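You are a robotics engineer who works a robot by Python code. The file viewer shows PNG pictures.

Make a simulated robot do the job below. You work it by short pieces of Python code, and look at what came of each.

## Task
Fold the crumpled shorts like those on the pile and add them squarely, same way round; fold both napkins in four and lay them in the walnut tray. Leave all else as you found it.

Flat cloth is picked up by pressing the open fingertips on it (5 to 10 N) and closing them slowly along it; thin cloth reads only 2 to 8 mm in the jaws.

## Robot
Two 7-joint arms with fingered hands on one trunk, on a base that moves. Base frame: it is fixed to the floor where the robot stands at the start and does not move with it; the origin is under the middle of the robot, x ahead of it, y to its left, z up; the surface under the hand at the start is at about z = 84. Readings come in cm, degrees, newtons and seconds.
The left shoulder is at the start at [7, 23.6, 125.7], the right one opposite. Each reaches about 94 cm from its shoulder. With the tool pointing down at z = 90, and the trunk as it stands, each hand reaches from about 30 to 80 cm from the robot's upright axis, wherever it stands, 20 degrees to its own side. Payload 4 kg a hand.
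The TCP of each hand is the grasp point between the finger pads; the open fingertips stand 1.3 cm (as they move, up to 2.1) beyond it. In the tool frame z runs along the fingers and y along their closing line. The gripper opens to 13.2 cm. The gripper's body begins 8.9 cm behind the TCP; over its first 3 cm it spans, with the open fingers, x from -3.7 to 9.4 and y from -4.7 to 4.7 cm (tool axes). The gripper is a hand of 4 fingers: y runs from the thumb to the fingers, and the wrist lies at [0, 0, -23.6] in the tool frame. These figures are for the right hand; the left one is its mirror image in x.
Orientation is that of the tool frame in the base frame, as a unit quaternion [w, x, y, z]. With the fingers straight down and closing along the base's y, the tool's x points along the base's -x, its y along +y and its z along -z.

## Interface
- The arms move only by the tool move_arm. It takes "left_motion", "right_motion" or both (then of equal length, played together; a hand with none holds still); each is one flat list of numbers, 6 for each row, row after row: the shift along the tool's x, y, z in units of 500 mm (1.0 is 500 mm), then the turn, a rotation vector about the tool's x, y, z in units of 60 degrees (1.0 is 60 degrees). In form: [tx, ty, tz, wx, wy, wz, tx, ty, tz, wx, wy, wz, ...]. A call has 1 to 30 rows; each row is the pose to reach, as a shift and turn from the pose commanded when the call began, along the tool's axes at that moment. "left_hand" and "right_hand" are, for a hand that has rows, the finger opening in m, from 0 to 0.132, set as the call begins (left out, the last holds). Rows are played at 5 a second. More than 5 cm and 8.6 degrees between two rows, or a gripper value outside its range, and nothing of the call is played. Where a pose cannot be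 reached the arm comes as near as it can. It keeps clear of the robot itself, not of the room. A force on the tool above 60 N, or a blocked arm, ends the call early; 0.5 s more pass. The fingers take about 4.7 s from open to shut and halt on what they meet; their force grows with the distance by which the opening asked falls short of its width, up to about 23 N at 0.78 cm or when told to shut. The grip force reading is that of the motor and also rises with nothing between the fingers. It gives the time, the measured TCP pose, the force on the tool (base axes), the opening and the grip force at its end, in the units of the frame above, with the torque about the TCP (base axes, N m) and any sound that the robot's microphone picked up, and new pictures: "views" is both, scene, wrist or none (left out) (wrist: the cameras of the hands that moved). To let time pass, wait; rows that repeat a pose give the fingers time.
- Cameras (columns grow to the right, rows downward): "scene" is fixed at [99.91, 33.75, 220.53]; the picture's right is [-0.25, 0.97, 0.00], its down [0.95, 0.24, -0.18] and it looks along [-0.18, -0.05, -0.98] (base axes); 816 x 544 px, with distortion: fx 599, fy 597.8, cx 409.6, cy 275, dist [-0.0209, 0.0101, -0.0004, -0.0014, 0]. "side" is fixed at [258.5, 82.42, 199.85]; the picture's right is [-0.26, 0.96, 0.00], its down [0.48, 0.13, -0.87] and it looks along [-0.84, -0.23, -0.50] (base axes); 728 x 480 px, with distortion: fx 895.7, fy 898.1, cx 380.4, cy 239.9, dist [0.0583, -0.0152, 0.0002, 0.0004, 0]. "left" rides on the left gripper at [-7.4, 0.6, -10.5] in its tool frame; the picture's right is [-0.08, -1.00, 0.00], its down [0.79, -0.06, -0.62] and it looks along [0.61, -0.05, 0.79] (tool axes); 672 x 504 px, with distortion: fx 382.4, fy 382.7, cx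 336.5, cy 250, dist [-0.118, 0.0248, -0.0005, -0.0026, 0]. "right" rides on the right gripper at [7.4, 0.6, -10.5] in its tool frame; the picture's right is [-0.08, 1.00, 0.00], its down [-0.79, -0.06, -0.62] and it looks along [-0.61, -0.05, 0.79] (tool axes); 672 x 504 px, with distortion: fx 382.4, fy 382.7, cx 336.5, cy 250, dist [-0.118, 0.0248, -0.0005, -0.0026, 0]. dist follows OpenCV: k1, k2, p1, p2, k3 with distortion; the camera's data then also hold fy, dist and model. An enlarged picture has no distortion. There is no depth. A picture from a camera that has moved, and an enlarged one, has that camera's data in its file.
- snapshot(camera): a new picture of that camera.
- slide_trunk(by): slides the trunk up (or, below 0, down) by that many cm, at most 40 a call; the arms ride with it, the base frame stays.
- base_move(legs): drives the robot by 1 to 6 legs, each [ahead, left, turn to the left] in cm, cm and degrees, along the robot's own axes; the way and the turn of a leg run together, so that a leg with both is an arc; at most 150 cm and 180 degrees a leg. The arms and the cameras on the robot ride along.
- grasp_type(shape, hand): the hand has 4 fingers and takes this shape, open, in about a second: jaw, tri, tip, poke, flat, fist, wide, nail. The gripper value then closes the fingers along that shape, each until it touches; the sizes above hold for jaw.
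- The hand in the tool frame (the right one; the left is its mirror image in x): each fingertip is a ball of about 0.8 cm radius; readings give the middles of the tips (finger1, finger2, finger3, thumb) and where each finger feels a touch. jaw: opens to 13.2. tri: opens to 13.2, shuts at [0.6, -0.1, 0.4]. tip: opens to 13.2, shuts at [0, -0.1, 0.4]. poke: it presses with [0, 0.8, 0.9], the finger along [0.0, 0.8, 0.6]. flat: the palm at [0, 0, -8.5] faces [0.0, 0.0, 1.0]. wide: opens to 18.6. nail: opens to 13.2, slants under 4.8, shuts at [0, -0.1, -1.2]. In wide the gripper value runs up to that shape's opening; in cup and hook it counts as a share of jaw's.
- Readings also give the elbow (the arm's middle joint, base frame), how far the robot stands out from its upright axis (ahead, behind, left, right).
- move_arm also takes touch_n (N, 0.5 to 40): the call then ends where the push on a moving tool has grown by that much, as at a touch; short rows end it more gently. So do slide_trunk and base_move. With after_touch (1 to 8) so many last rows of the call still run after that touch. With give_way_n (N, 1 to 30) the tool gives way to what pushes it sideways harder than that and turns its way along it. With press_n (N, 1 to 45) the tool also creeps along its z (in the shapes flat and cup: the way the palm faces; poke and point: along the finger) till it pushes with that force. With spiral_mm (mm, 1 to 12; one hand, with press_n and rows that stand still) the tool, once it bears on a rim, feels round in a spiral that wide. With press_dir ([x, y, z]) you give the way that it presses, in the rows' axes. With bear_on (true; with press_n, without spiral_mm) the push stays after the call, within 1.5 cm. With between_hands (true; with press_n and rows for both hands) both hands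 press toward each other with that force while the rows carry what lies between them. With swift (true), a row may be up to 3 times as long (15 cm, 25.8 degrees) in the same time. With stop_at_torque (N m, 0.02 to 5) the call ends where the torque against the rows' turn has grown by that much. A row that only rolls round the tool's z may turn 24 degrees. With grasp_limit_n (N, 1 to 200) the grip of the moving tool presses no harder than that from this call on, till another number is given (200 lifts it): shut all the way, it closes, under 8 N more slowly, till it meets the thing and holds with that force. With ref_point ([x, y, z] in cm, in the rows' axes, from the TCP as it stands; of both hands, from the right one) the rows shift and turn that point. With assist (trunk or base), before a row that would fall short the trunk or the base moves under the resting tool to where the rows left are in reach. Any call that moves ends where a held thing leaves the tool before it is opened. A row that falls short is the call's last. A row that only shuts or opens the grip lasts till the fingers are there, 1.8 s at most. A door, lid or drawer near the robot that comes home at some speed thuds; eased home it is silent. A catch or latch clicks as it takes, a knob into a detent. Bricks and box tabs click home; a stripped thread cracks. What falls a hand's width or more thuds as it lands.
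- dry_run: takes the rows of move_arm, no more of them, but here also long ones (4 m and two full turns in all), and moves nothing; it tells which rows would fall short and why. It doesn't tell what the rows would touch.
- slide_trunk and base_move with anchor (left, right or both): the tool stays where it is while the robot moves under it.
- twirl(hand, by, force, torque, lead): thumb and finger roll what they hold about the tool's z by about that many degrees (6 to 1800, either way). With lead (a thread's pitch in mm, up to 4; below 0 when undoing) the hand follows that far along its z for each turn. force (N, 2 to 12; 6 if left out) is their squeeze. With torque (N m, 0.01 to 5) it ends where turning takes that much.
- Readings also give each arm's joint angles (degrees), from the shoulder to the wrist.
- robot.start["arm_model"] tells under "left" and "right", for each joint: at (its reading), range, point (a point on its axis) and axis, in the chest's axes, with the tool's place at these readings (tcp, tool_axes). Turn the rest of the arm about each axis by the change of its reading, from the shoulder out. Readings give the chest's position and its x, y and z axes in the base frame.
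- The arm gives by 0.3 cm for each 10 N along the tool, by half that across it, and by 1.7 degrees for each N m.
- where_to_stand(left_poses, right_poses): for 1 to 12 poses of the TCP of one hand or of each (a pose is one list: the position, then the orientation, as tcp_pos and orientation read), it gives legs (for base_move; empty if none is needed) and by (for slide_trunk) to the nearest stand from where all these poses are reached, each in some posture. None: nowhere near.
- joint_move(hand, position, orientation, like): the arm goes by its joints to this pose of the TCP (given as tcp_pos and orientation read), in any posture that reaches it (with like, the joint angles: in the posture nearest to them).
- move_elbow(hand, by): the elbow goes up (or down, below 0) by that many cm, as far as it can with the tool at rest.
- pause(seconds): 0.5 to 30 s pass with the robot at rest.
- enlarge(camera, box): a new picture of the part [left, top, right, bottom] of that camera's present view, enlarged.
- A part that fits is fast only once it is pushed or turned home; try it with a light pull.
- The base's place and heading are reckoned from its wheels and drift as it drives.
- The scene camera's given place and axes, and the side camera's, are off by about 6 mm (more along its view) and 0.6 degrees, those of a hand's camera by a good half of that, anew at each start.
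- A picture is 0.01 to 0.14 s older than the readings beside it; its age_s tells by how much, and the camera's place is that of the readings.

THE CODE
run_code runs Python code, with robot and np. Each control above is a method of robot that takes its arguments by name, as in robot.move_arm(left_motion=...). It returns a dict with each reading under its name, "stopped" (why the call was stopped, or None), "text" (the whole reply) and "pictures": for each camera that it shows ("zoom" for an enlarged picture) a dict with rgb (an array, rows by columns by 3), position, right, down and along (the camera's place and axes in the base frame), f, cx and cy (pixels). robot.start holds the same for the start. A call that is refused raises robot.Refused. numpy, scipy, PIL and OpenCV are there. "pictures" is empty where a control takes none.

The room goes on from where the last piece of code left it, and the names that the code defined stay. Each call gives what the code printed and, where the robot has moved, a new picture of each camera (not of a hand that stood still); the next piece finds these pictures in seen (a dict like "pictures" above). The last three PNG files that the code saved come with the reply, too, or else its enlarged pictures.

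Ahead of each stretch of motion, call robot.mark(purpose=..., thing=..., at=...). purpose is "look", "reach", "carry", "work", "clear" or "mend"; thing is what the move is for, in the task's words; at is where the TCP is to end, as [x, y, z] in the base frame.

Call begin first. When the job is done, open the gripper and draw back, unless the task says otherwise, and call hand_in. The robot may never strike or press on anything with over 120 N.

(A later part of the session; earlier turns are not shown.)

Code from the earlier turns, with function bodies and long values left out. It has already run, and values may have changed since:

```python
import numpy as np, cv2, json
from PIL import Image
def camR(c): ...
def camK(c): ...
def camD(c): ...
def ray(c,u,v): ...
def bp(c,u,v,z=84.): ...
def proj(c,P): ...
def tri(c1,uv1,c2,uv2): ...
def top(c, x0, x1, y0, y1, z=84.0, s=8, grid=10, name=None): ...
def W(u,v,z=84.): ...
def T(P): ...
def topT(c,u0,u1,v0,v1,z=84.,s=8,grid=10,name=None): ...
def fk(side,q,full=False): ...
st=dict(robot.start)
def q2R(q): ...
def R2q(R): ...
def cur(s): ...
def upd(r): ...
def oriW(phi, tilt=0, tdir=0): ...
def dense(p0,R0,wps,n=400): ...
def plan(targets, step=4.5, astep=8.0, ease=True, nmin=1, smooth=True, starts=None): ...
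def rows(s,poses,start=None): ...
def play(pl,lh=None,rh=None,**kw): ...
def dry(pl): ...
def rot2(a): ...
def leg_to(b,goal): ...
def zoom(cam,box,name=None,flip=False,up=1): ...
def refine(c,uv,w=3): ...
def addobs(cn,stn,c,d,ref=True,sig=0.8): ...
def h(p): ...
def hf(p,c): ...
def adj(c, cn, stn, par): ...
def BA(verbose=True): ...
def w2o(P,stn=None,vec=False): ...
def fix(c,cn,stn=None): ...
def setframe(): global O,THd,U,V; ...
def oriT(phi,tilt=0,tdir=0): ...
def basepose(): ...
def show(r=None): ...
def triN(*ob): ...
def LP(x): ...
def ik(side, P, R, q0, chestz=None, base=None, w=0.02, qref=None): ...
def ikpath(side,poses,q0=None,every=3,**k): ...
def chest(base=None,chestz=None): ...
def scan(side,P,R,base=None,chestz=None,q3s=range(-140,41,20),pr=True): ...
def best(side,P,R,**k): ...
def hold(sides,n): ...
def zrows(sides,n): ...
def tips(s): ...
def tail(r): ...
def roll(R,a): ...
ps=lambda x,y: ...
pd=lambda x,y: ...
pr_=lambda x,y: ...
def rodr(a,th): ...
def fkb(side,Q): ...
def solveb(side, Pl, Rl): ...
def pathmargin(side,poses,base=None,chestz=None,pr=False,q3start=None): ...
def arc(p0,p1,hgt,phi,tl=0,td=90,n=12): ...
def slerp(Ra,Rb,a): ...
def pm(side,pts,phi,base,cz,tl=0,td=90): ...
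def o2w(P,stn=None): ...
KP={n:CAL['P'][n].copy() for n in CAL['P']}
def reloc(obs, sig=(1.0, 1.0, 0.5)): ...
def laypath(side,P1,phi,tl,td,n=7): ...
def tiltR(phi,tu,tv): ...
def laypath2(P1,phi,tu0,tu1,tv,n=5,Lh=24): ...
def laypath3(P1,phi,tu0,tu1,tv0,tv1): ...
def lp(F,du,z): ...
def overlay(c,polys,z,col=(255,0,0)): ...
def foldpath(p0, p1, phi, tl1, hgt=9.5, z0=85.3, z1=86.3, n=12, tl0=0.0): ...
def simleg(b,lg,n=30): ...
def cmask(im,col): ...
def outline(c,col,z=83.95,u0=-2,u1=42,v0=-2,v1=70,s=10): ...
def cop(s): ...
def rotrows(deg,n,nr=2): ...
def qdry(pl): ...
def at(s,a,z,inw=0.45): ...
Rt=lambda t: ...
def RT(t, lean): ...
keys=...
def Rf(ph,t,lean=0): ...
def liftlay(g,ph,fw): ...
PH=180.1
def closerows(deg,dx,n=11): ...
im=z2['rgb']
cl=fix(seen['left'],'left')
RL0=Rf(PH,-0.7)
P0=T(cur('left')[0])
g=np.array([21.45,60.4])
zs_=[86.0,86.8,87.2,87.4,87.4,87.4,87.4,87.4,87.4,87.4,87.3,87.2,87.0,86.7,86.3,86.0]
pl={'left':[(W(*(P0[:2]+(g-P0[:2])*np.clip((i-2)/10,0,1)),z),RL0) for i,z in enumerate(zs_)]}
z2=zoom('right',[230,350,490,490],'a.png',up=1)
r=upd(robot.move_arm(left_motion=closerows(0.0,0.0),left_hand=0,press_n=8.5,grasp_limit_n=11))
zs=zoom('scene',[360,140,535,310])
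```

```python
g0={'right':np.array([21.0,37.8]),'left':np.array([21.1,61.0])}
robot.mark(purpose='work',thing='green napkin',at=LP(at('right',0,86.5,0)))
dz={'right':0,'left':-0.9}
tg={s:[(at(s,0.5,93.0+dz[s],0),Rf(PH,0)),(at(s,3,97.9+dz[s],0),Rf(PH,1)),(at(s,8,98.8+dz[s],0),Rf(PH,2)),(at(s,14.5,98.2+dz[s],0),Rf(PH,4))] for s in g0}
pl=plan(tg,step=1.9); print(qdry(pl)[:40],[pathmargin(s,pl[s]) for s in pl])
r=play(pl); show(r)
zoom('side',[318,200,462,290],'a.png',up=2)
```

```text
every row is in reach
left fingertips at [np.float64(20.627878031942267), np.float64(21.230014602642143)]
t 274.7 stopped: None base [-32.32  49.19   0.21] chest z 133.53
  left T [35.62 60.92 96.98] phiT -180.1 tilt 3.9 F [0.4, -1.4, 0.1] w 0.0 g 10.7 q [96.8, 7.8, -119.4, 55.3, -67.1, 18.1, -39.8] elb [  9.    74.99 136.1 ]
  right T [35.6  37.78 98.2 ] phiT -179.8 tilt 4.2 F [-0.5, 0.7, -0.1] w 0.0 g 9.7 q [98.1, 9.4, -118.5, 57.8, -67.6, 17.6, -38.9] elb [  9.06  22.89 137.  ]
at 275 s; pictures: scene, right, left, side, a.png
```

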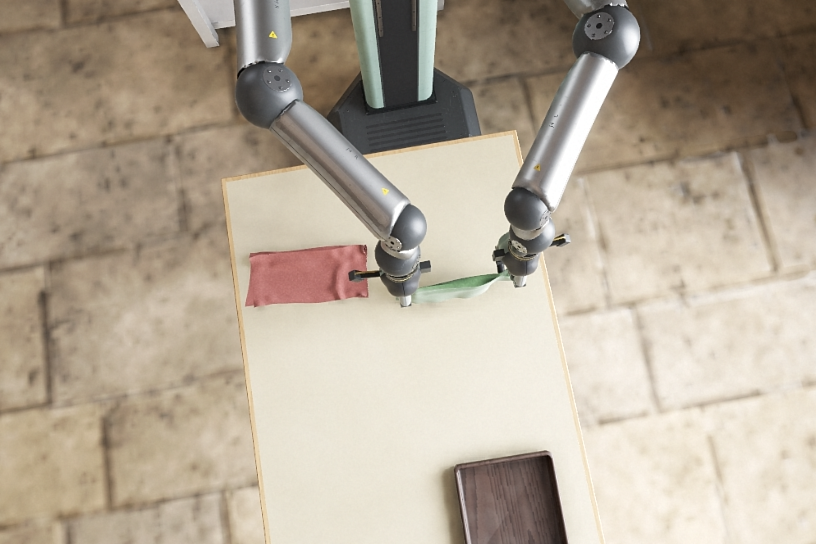

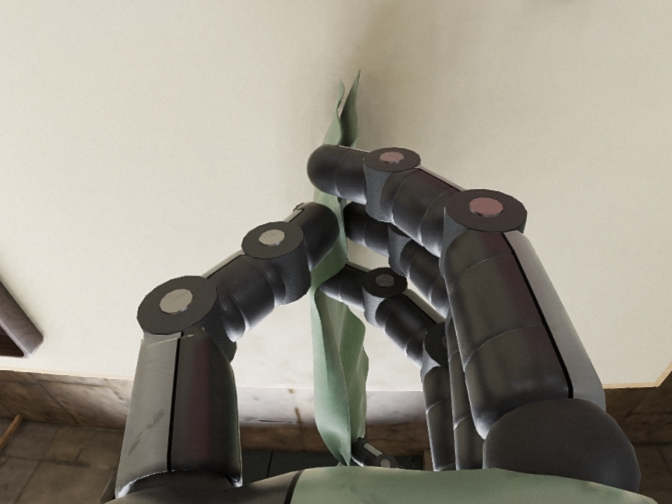

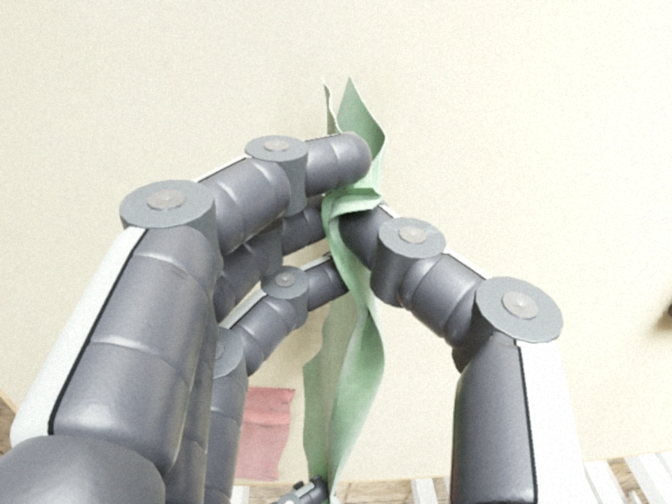

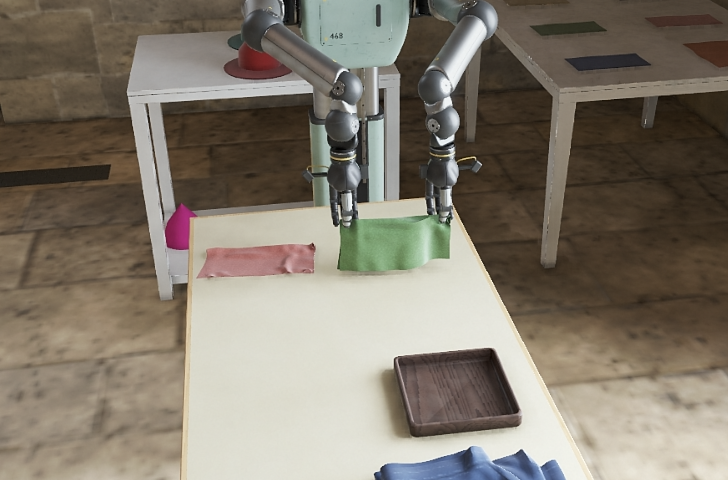

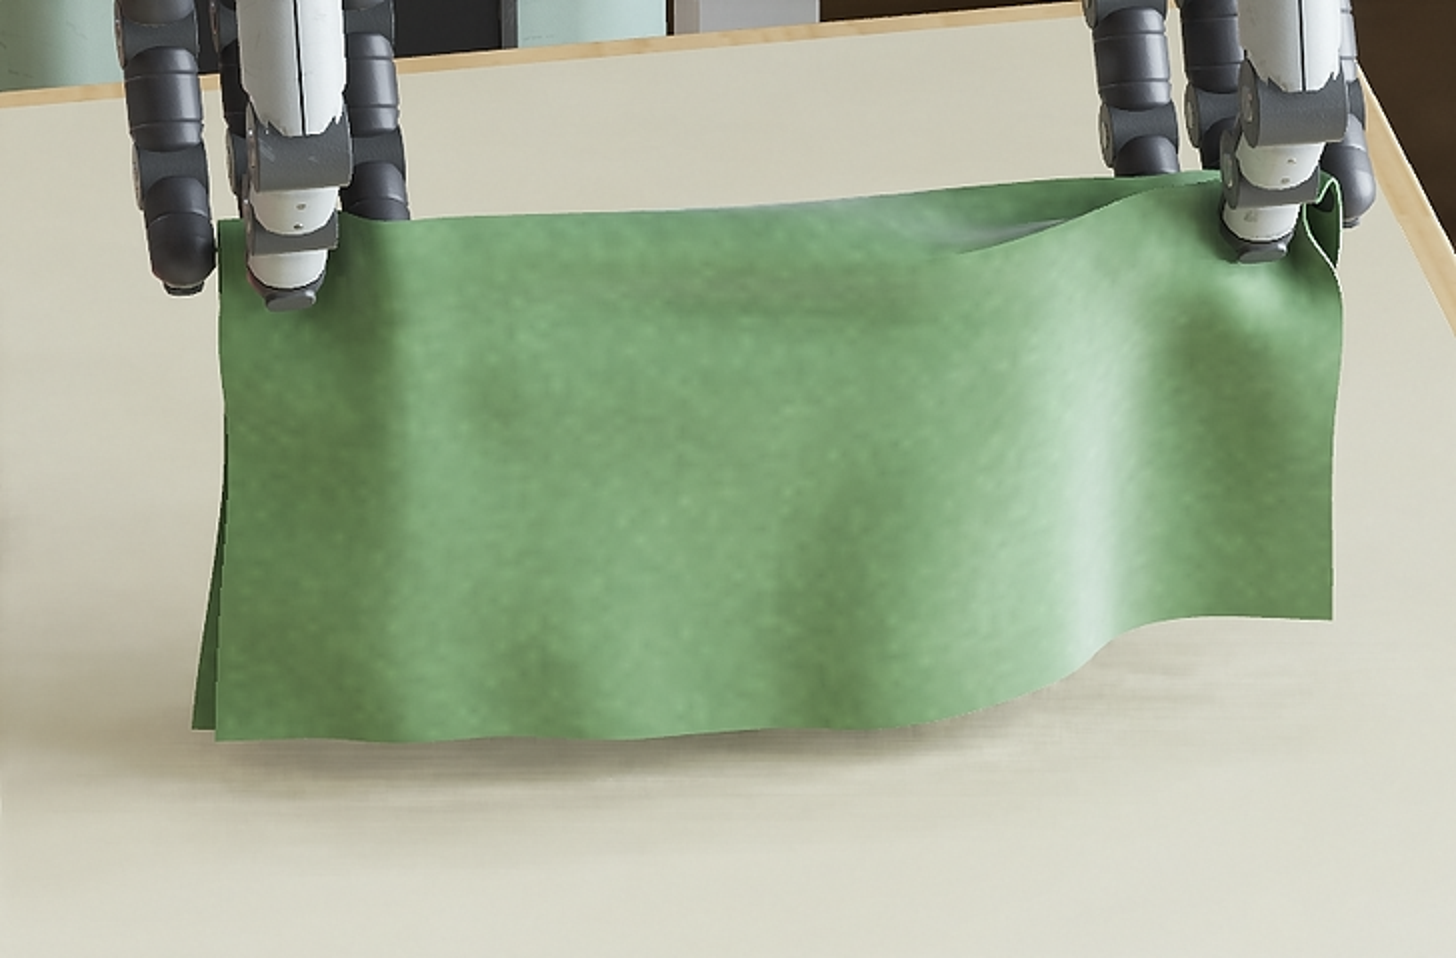

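```python
ks=[(12.4,96.3,7,0),(9.3,94.0,14,0.15),(5,90.1,23,0.55),(1,86.5,32,1)]
lay={'right':[(at('right',a,z,0),Rf(PH,t)) for a,z,t,w in ks],'left':[(at('left',a+1.1*w,z-1.3*(1-w),0.05),Rf(PH,t)) for a,z,t,w in ks]}
pl=plan(lay,step=1.4); print(qdry(pl)[:40])
r=play(pl); show(r)
zoom('side',[318,205,462,290],'a.png',up=2)
zs=zoom('scene',[360,160,535,330]); topT(fix(zs,'scene'),-2,42,30,72,84.05,16,5,'b.png');
```

```text
every row is in reach
left fingertips at
t 278.9 stopped: None base [-32.32  49.19   0.21] chest z 133.55
  left T [23.13 61.06 86.41] phiT -180.0 tilt 32.0 F [0.9, -2.0, 0.4] w 0.0 g 11.0 q [86.7, 25.4, -123.7, 105.9, -47.5, -43.2, -16.7] elb [  6.64  85.49 130.  ]
  right T [21.85 37.84 86.5 ] phiT -179.8 tilt 31.8 F [-0.4, 0.9, -0.3] w 0.0 g 9.8 q [88.0, 24.4, -125.6, 108.2, -48.7, -44.0, -12.7] elb [  7.15  13.83 130.62]
at 279 s; pictures: scene, right, left, side, a.png, b.png
```

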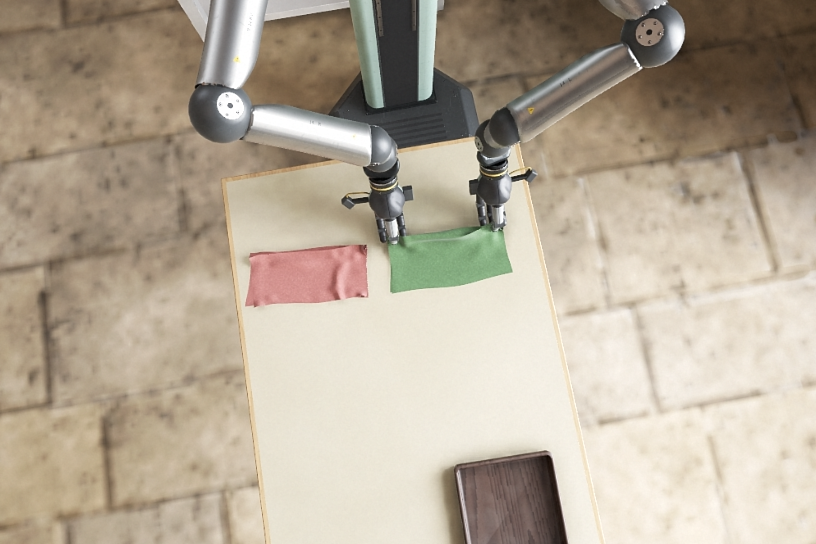

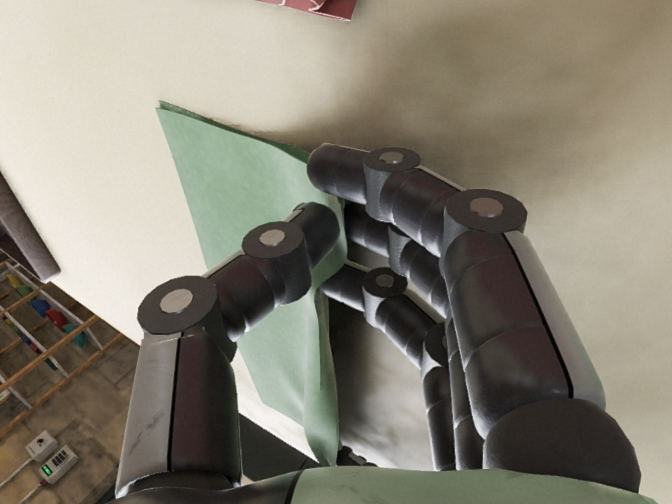

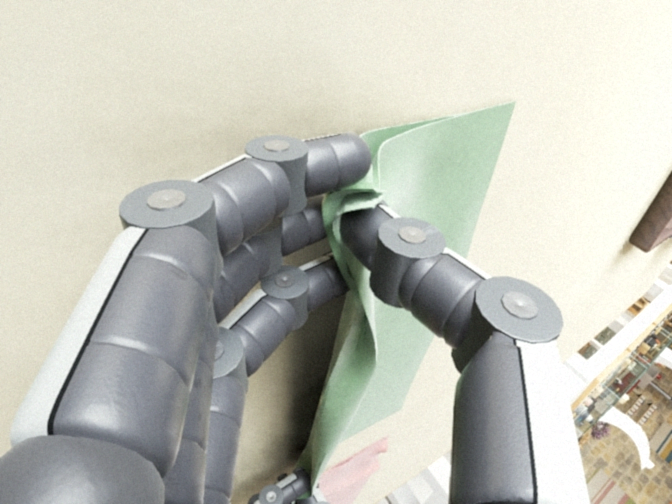

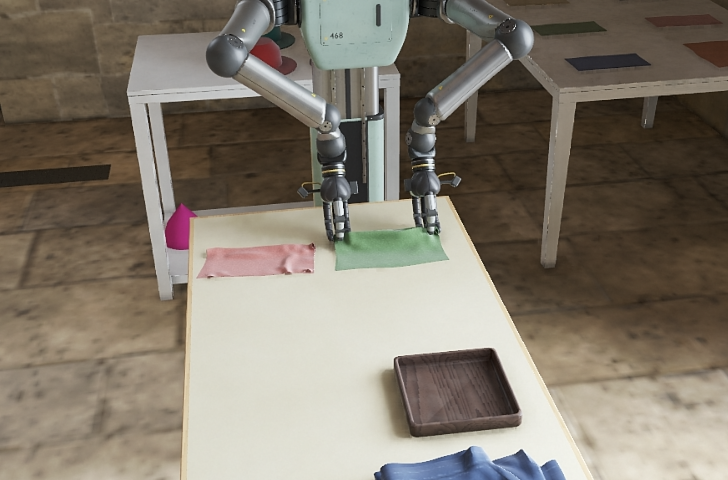

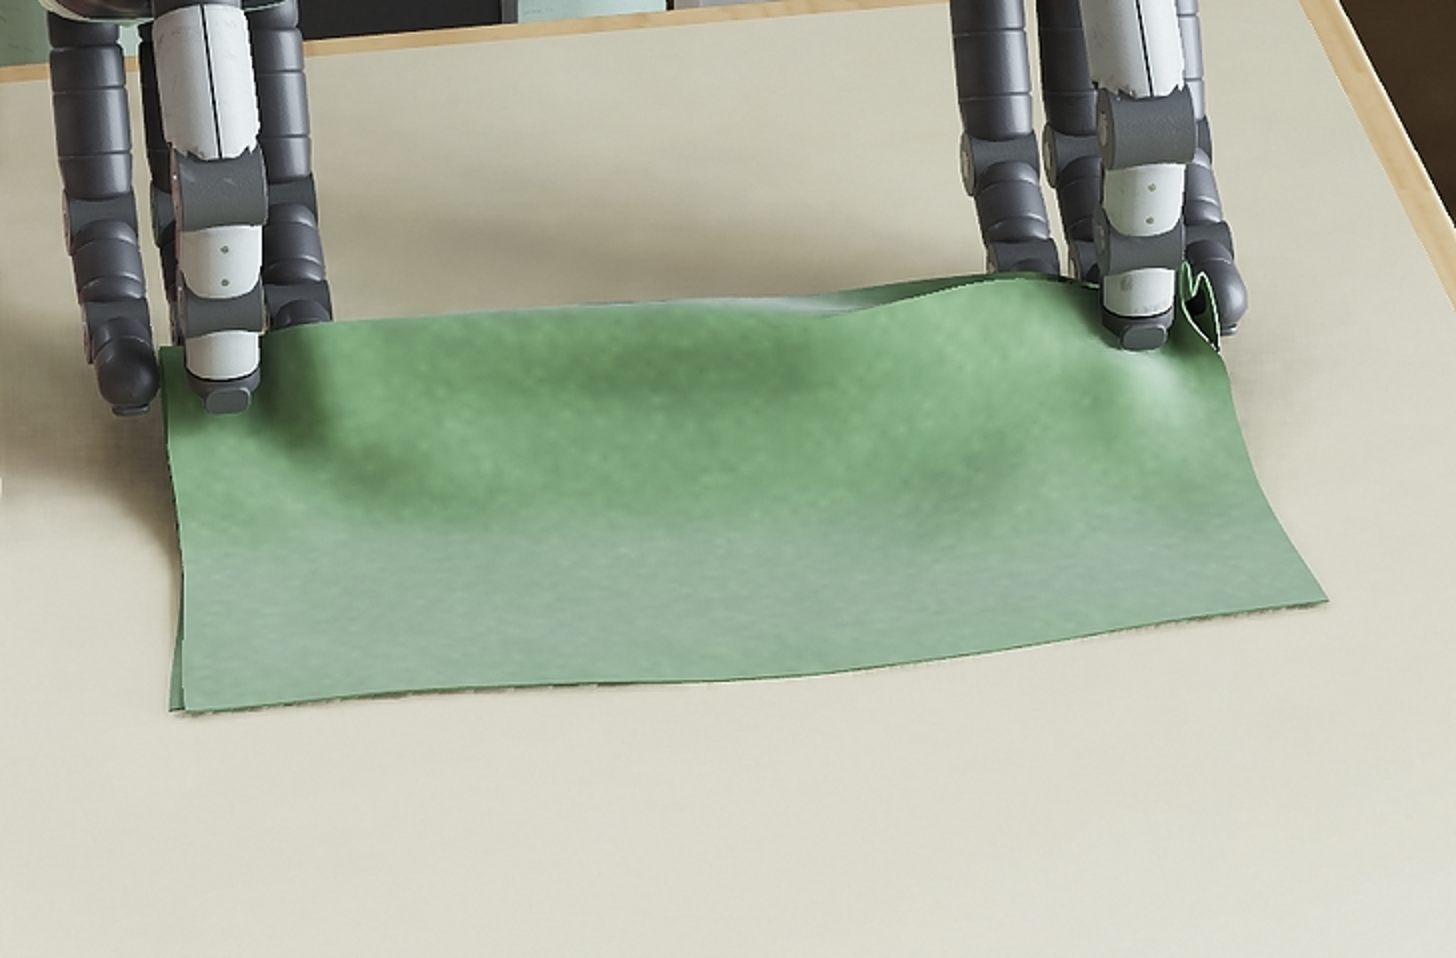

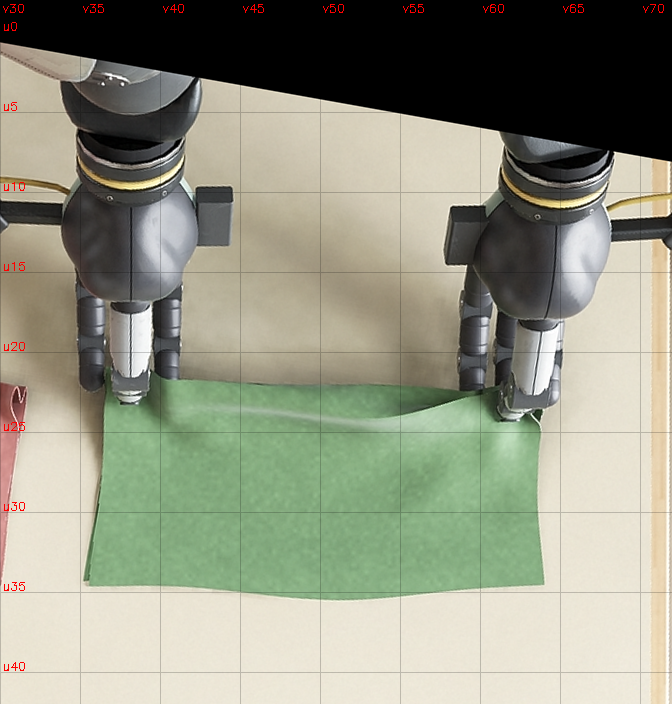

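```python
robot.mark(purpose='clear',thing='green napkin',at=LP(at('right',-6.5,89)))
off={'right':1.0,'left':2.1}
pl={s:[(at(s,a+off[s],z,0),Rf(PH,t)) for a,z,t in keys] for s in g0}
r=play(pl,lh=2.6,rh=2.6); show(r)
zoom('side',[318,205,462,290],'a.png',up=2)
zs=zoom('scene',[360,160,535,330]); topT(fix(zs,'scene'),-2,42,30,72,84.05,16,5,'b.png');
```

```text
t 281.6 stopped: None base [-32.32  49.19   0.21] chest z 133.48
  left T [15.71 60.93 89.06] phiT -179.7 tilt 7.0 F [0.0, -0.1, 0.0] w 2.67 g 0.1 q [90.6, 26.3, -115.8, 107.0, -64.2, -13.8, -11.0] elb [  6.63  85.79 132.51]
  right T [14.48 37.76 89.06] phiT -180.1 tilt 7.2 F [-0.2, -0.2, -0.1] w 2.64 g 0.2 q [93.0, 26.2, -119.2, 110.3, -61.6, -14.1, -8.1] elb [  6.91  12.95 133.59]
at 282 s; pictures: scene, right, left, side, a.png, b.png
```

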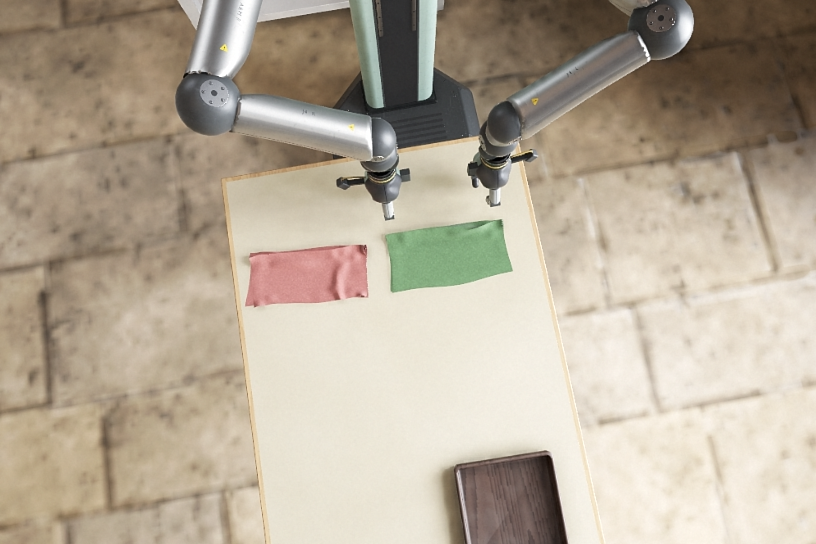

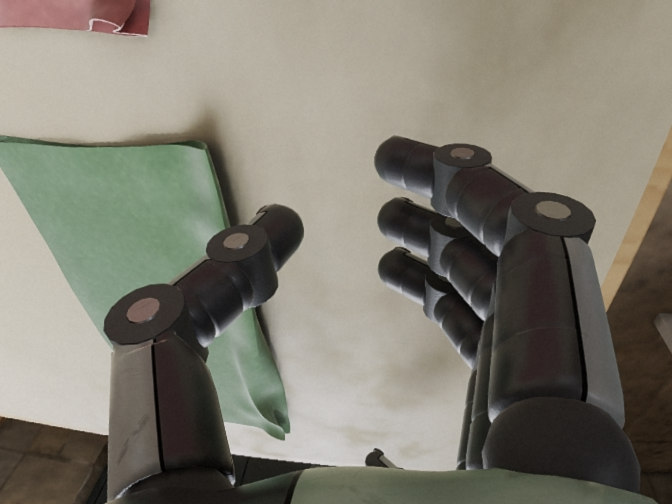

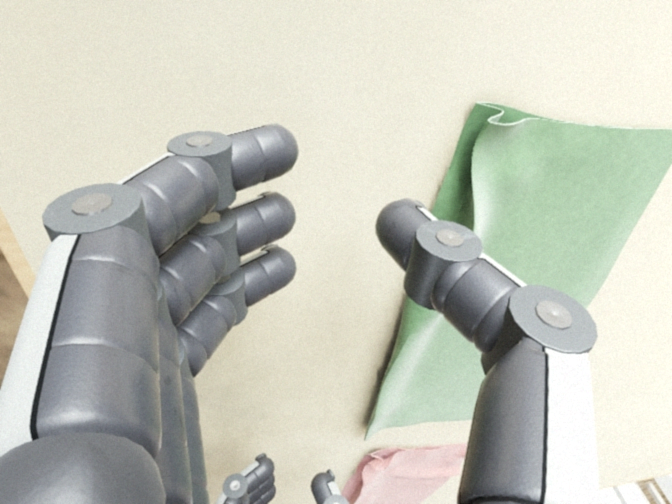

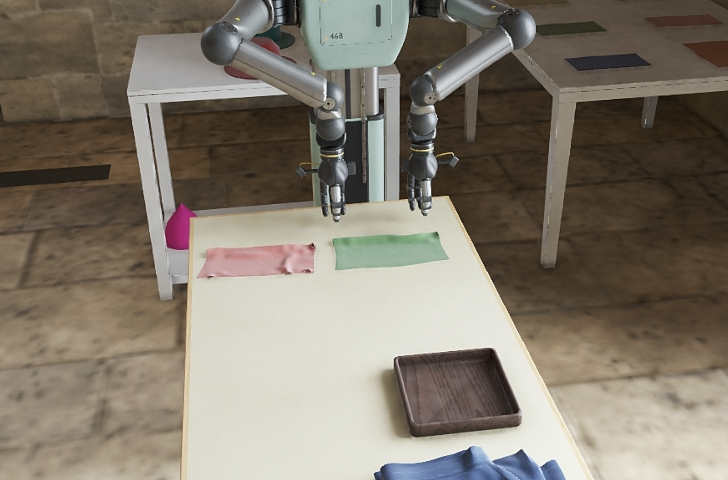

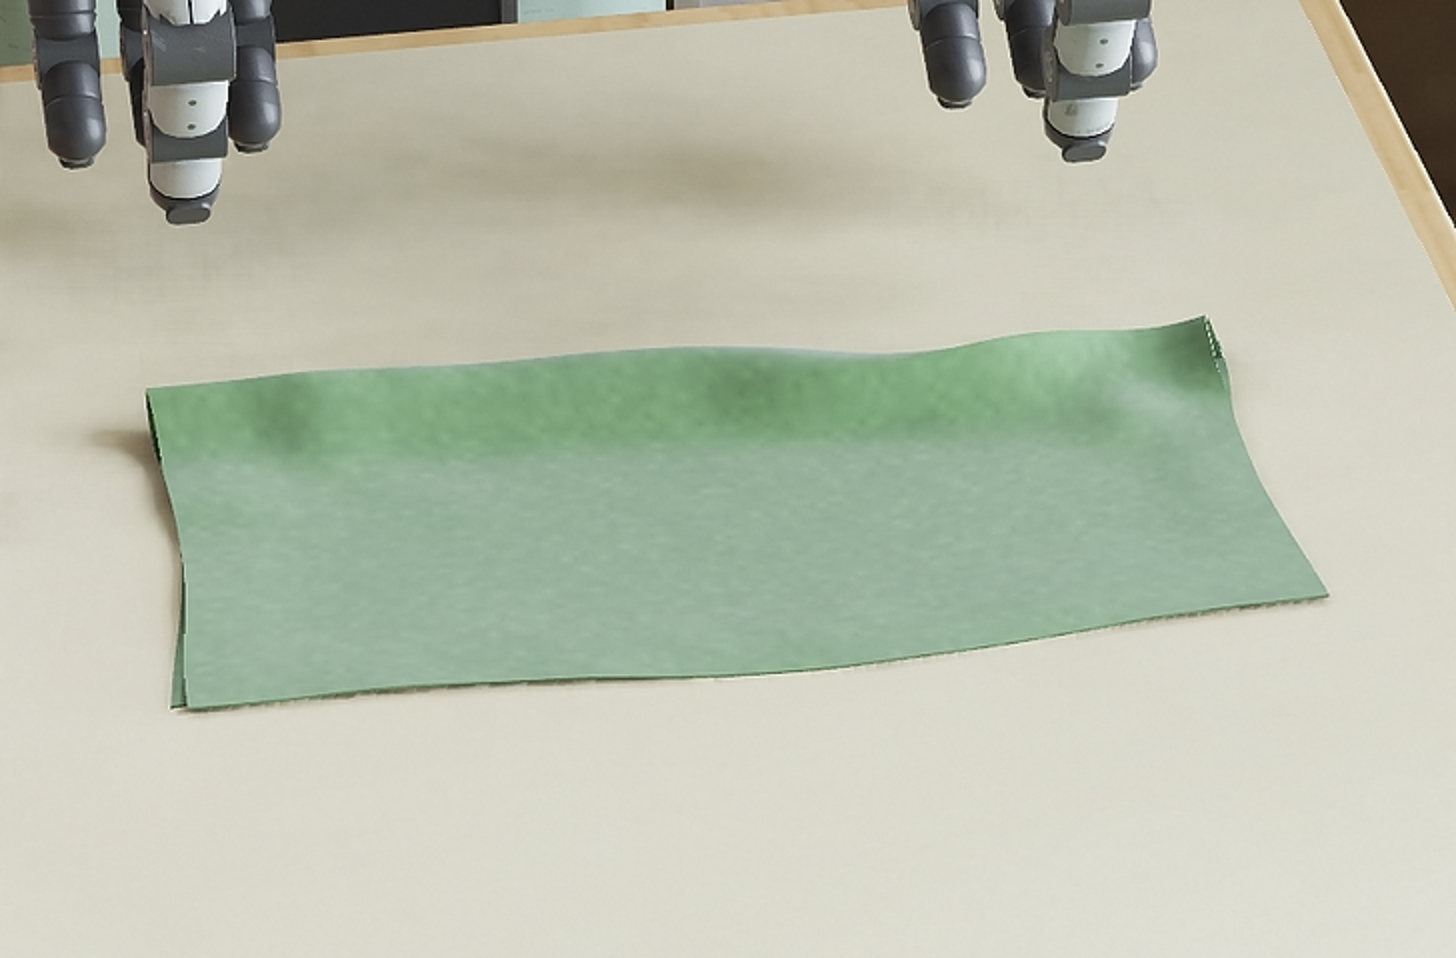

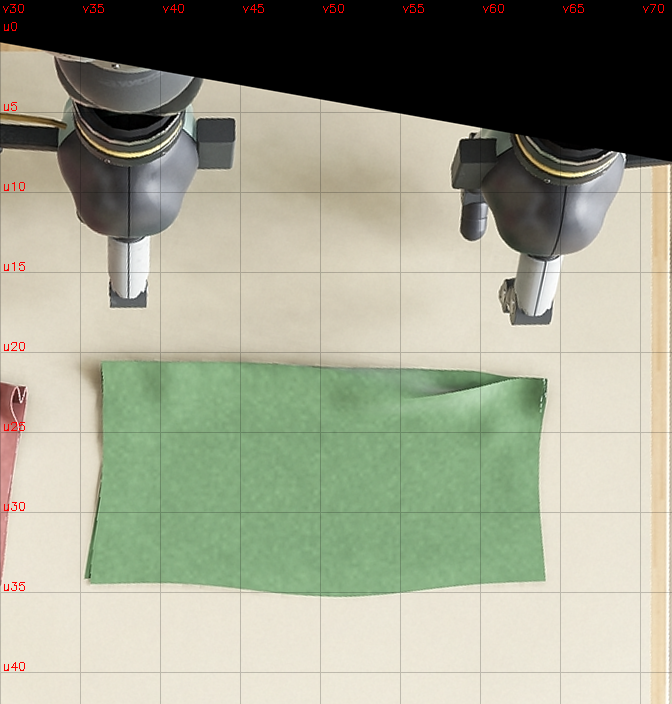

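```python
zs2=zoom('scene',[235,215,525,320]); c=fix(zs2,'scene')
im=topT(c,15,40,-2,68,84.0,12,5,'a.png')
for k,(u_,v_) in {'G1':(34.3,35.35),'G1t':(34.45,35.7),'G2':(34.3,64.05),'P1':(31.75,1.75),'P2':(34.55,30.05)}.items(): KP[k]=o2w(W(u_,v_,84.0))
def RB(x,y,z):
    b=basepose(); p=np.array(b[:2])+rot2(b[2])@np.array([x,y]); return W(p[0],p[1],z)
hb=basepose()[2]
tg={'left':[(RB(48.5,7.5,93),Rf(180+hb,2,-5)),(RB(48.5,5.3,94),Rf(180+hb,-0.8,-5))],'right':[(RB(48.5,-7.5,93),Rf(180+hb,2,5)),(RB(48.5,-5.3,94),Rf(180+hb,-0.8,5))]}
pl=plan(tg,step=1.5,astep=3); print(len(pl['left']),qdry(pl)[:60])
robot.mark(purpose='reach',thing='green napkin',at=LP(W(22.7,49.8,85.4)))
r=play(pl,lh=4.8,rh=4.8); show(r)
zoom('side',[320,60,460,230],'b.png',up=2)
```

```text
7 every row is in reach
left fingertips at the last pose, as n
t 283.4 stopped: None base [-32.32  49.19   0.21] chest z 133.31
  left T [16.11 54.71 93.99] phiT -179.6 tilt 4.8 F [-0.3, 0.1, 0.3] w 4.79 g 0.2 q [94.1, 21.3, -110.0, 101.5, -66.4, 1.2, -10.2] elb [  7.66  82.79 134.6 ]
  right T [16.22 44.07 94.03] phiT -179.7 tilt 5.0 F [-0.3, -0.4, -0.1] w 4.76 g 0.1 q [95.5, 20.9, -111.9, 101.4, -64.7, 2.7, -10.2] elb [  8.02  16.21 135.4 ]
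at 283 s; pictures: scene, right, left, side, a.png, b.png
```

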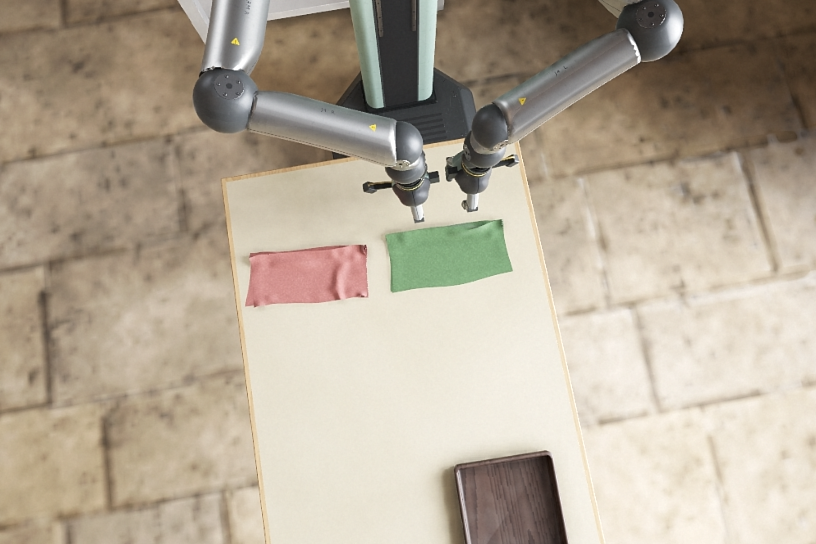

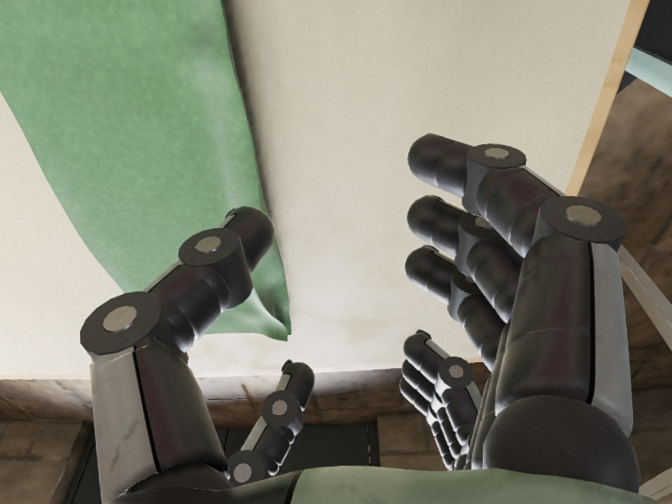

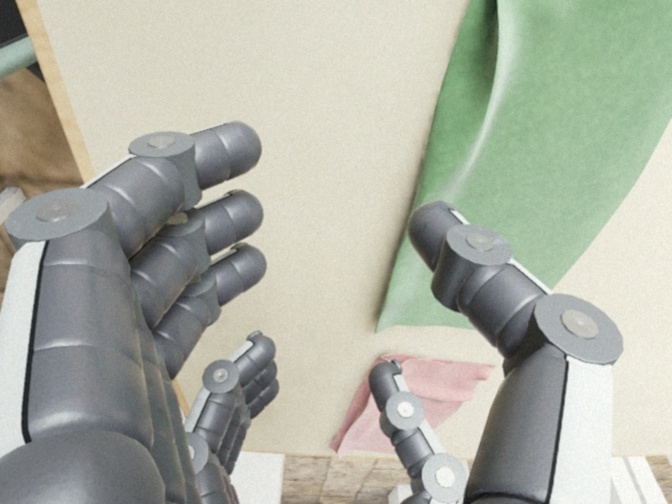

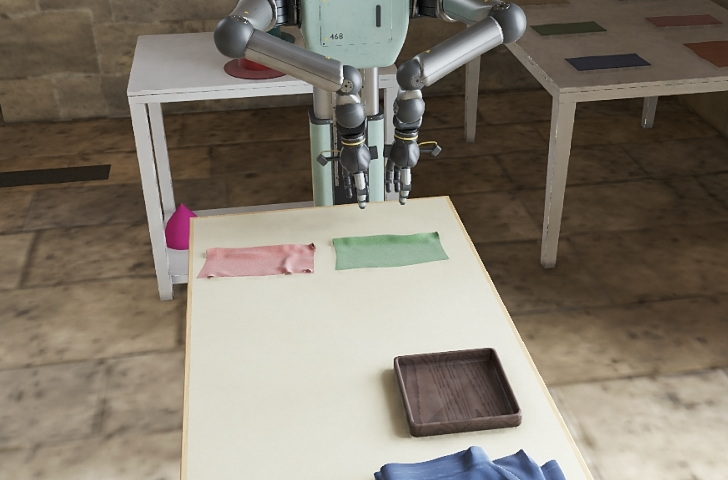

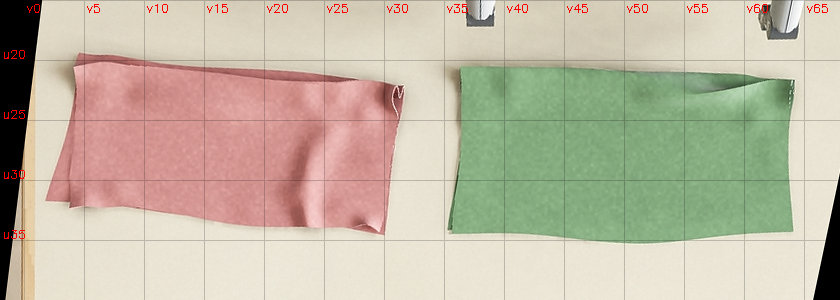

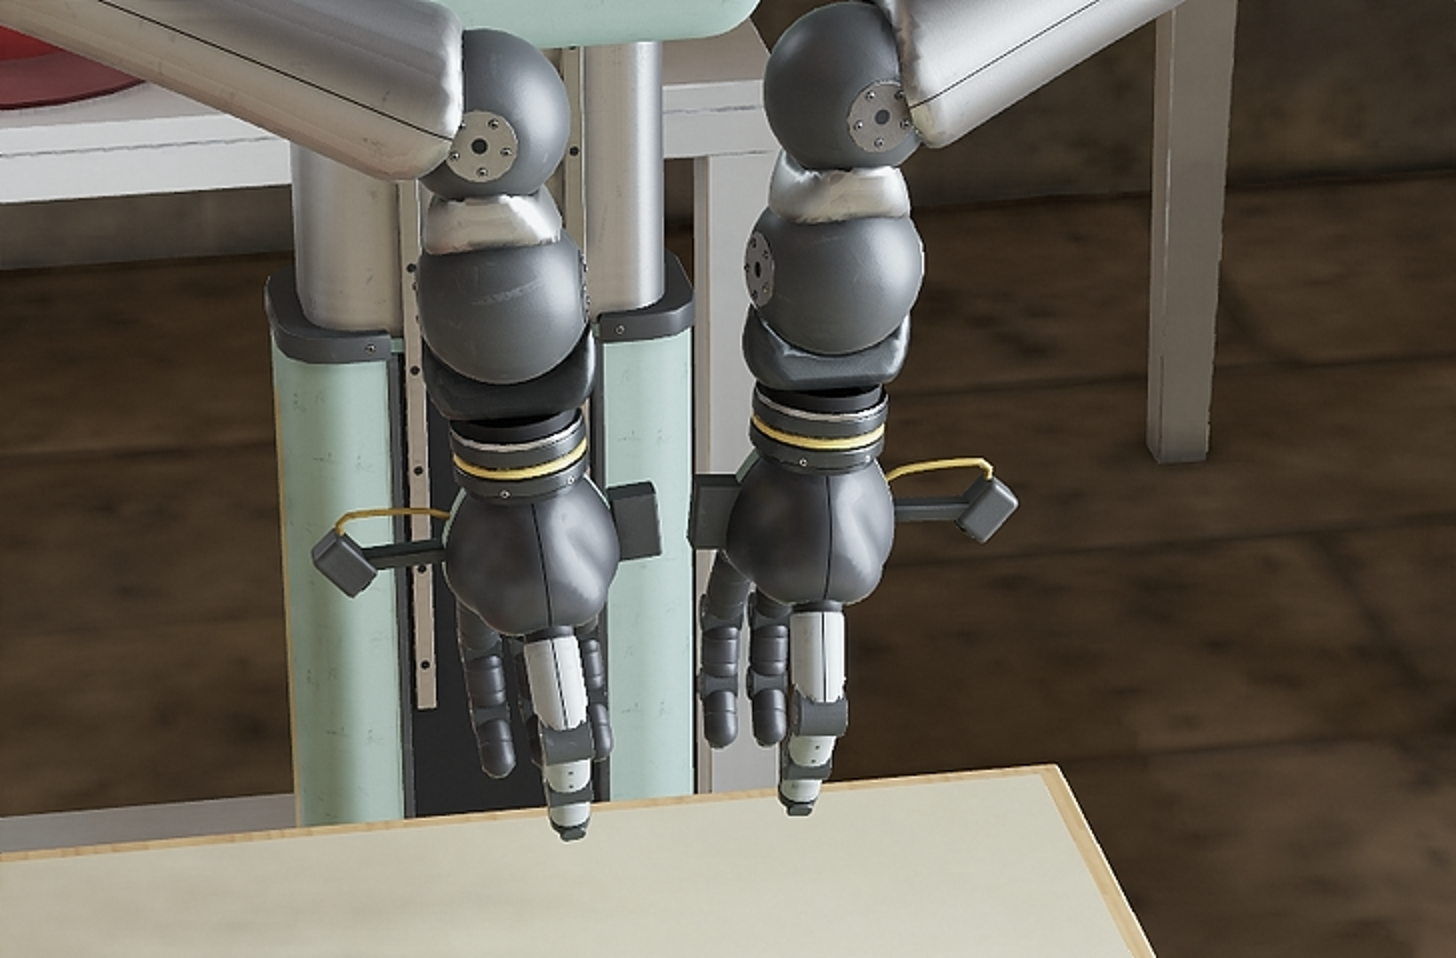

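```python
b0=np.array(basepose()); B=np.array([-23,103,-45.]); D=np.array([28,101.5,-90.])
l1=leg_to(b0,B); l2=leg_to(B,D)
for b,l in((b0,l1),(B,l2)):
    p=simleg(b,l); dx=np.maximum(0,np.maximum(1-p[:,0],p[:,0]-6)); dy=np.maximum(0,np.maximum(66-p[:,1],p[:,1]-71)); print(np.round(l,1),'min dist to leg face',np.hypot(dx,dy).min().round(1))
r=upd(robot.base_move(legs=[l1,l2])); tail(r); show(r)
```

```text
[-12.2  54.7 -45.2] min dist to leg face 34.6
[ 21.4  47.8 -45. ] min dist to leg face 35.9
t 289.6 stopped: None base [ 28.81 101.32 -91.19] chest z 133.32
  left T [33.16 52.35 93.96] phiT 88.8 tilt 4.9 F [-0.2, -0.1, 0.2] w 4.79 g 0.2 q [94.1, 21.3, -110.0, 101.4, -66.4, 1.2, -10.3] elb [ 61.46  60.09 134.6 ]
  right T [22.5  52.52 93.95] phiT 88.8 tilt 5.0 F [-0.2, 0.2, 0.1] w 4.76 g 0.0 q [95.5, 20.9, -112.0, 101.4, -64.6, 2.6, -10.2] elb [ -5.12  61.58 135.39]
at 290 s; pictures: scene, right, left, side
```

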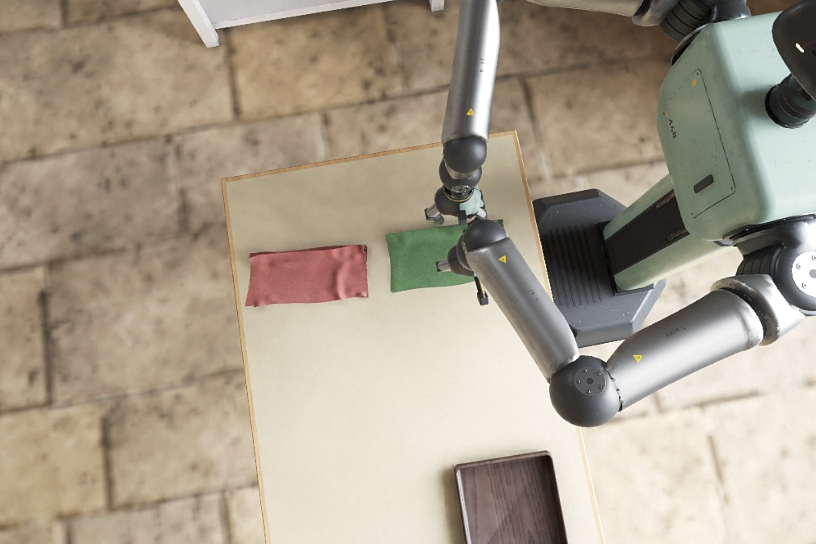

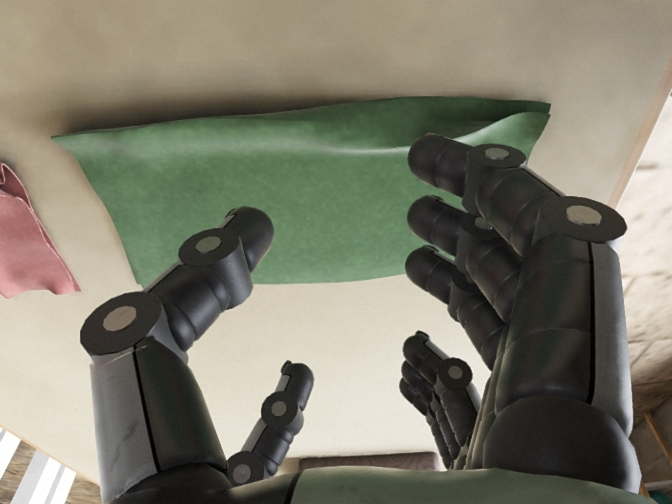

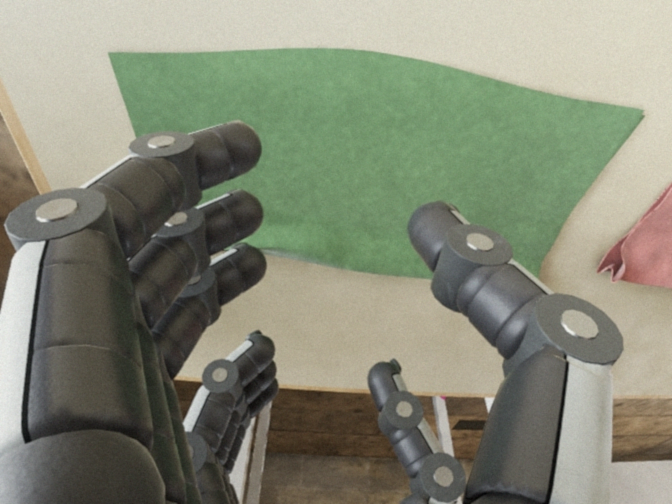

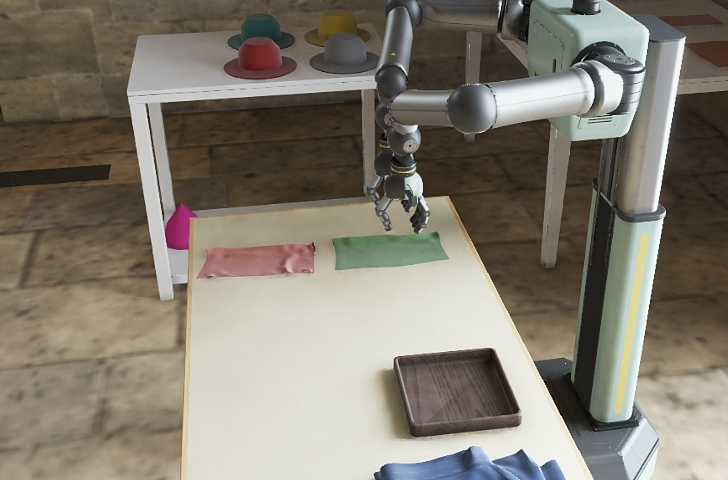

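```python
L_=seen['left']; R_=seen['right']
obs=[('left',L_,'G2',(108.5,52)),('left',L_,'G1t',(643,110))]
obs=[(a,b,c,tuple(refine(b,d))) for a,b,c,d in obs]
reloc(obs,sig=(2,2,1.5)); show()
cl=fix(L_,'left'); cr=fix(R_,'right')
i1=topT(cl,15,40,30,70,84.05,16,5); i2=topT(cr,15,40,30,70,84.05,16,5); Image.fromarray(np.vstack([i1,i2])).save('a.png')
print('fold corner',triN((cl,(537,280)),(cr,(51,137))))
print('R: P2',T(bp(cr,80,291,84)),'fold far',T(bp(cr,551,103,84.4)),T(bp(cr,550,113,85.4)))
for p in[(250,115),(300,108),(350,101),(400,97)]: print('fold edge',[T(bp(cr,*p,z)) for z in(84.2,84.8)])
for p in[(300,48),(350,49),(400,57),(450,70)]: print('open edge',T(bp(cl,*p,84.05)))
zoom('left',[230,20,520,140],'b.png',up=2)
```

```text
reloc change [-1.61 -1.04  1.35] res cm [ 0.11  0.1  -0.09 -0.08]
t 289.6 stopped: None base [ 26.92 101.05 -89.83] chest z 133.32
  left T [32.42 52.2  93.96] phiT 90.2 tilt 4.9 F [-0.2, -0.1, 0.2] w 4.79 g 0.2 q [94.1, 21.3, -110.0, 101.4, -66.4, 1.2, -10.3] elb [ 60.54  60.61 134.6 ]
  right T [21.76 52.12 93.95] phiT 90.1 tilt 5.0 F [-0.2, 0.2, 0.1] w 4.76 g 0.0 q [95.5, 20.9, -112.0, 101.4, -64.6, 2.6, -10.2] elb [ -6.07  60.51 135.39]
fold corner (array([21.02, 36.32, 84.68]), array([0.08, 0.08]))
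R: P2 [34.44 30.09 84.  ] fold far [21.87 64.09 84.4 ] [21.99 63.6  85.4 ]
fold edge [array([21.42, 47.63, 84.2 ]), array([21.17, 47.78, 84.8 ])]
fold edge [array([21.31, 50.37, 84.2 ]), array([21.06, 50.44, 84.8 ])]
fold edge [array([21.16, 53.05, 84.2 ]), array([20.93, 53.03, 84.8 ])]
fold edge [array([21.16, 55.7 , 84.2 ]), array([20.92, 55.61, 84.8 ])]
open edge [35.15 54.46 84.05]
open edge [35.31 52.08 84.05]
open edge [35.19 49.64 84.05]
open edge [34.86 47.06 84.05]
at 290 s; pictures: a.png, b.png
```

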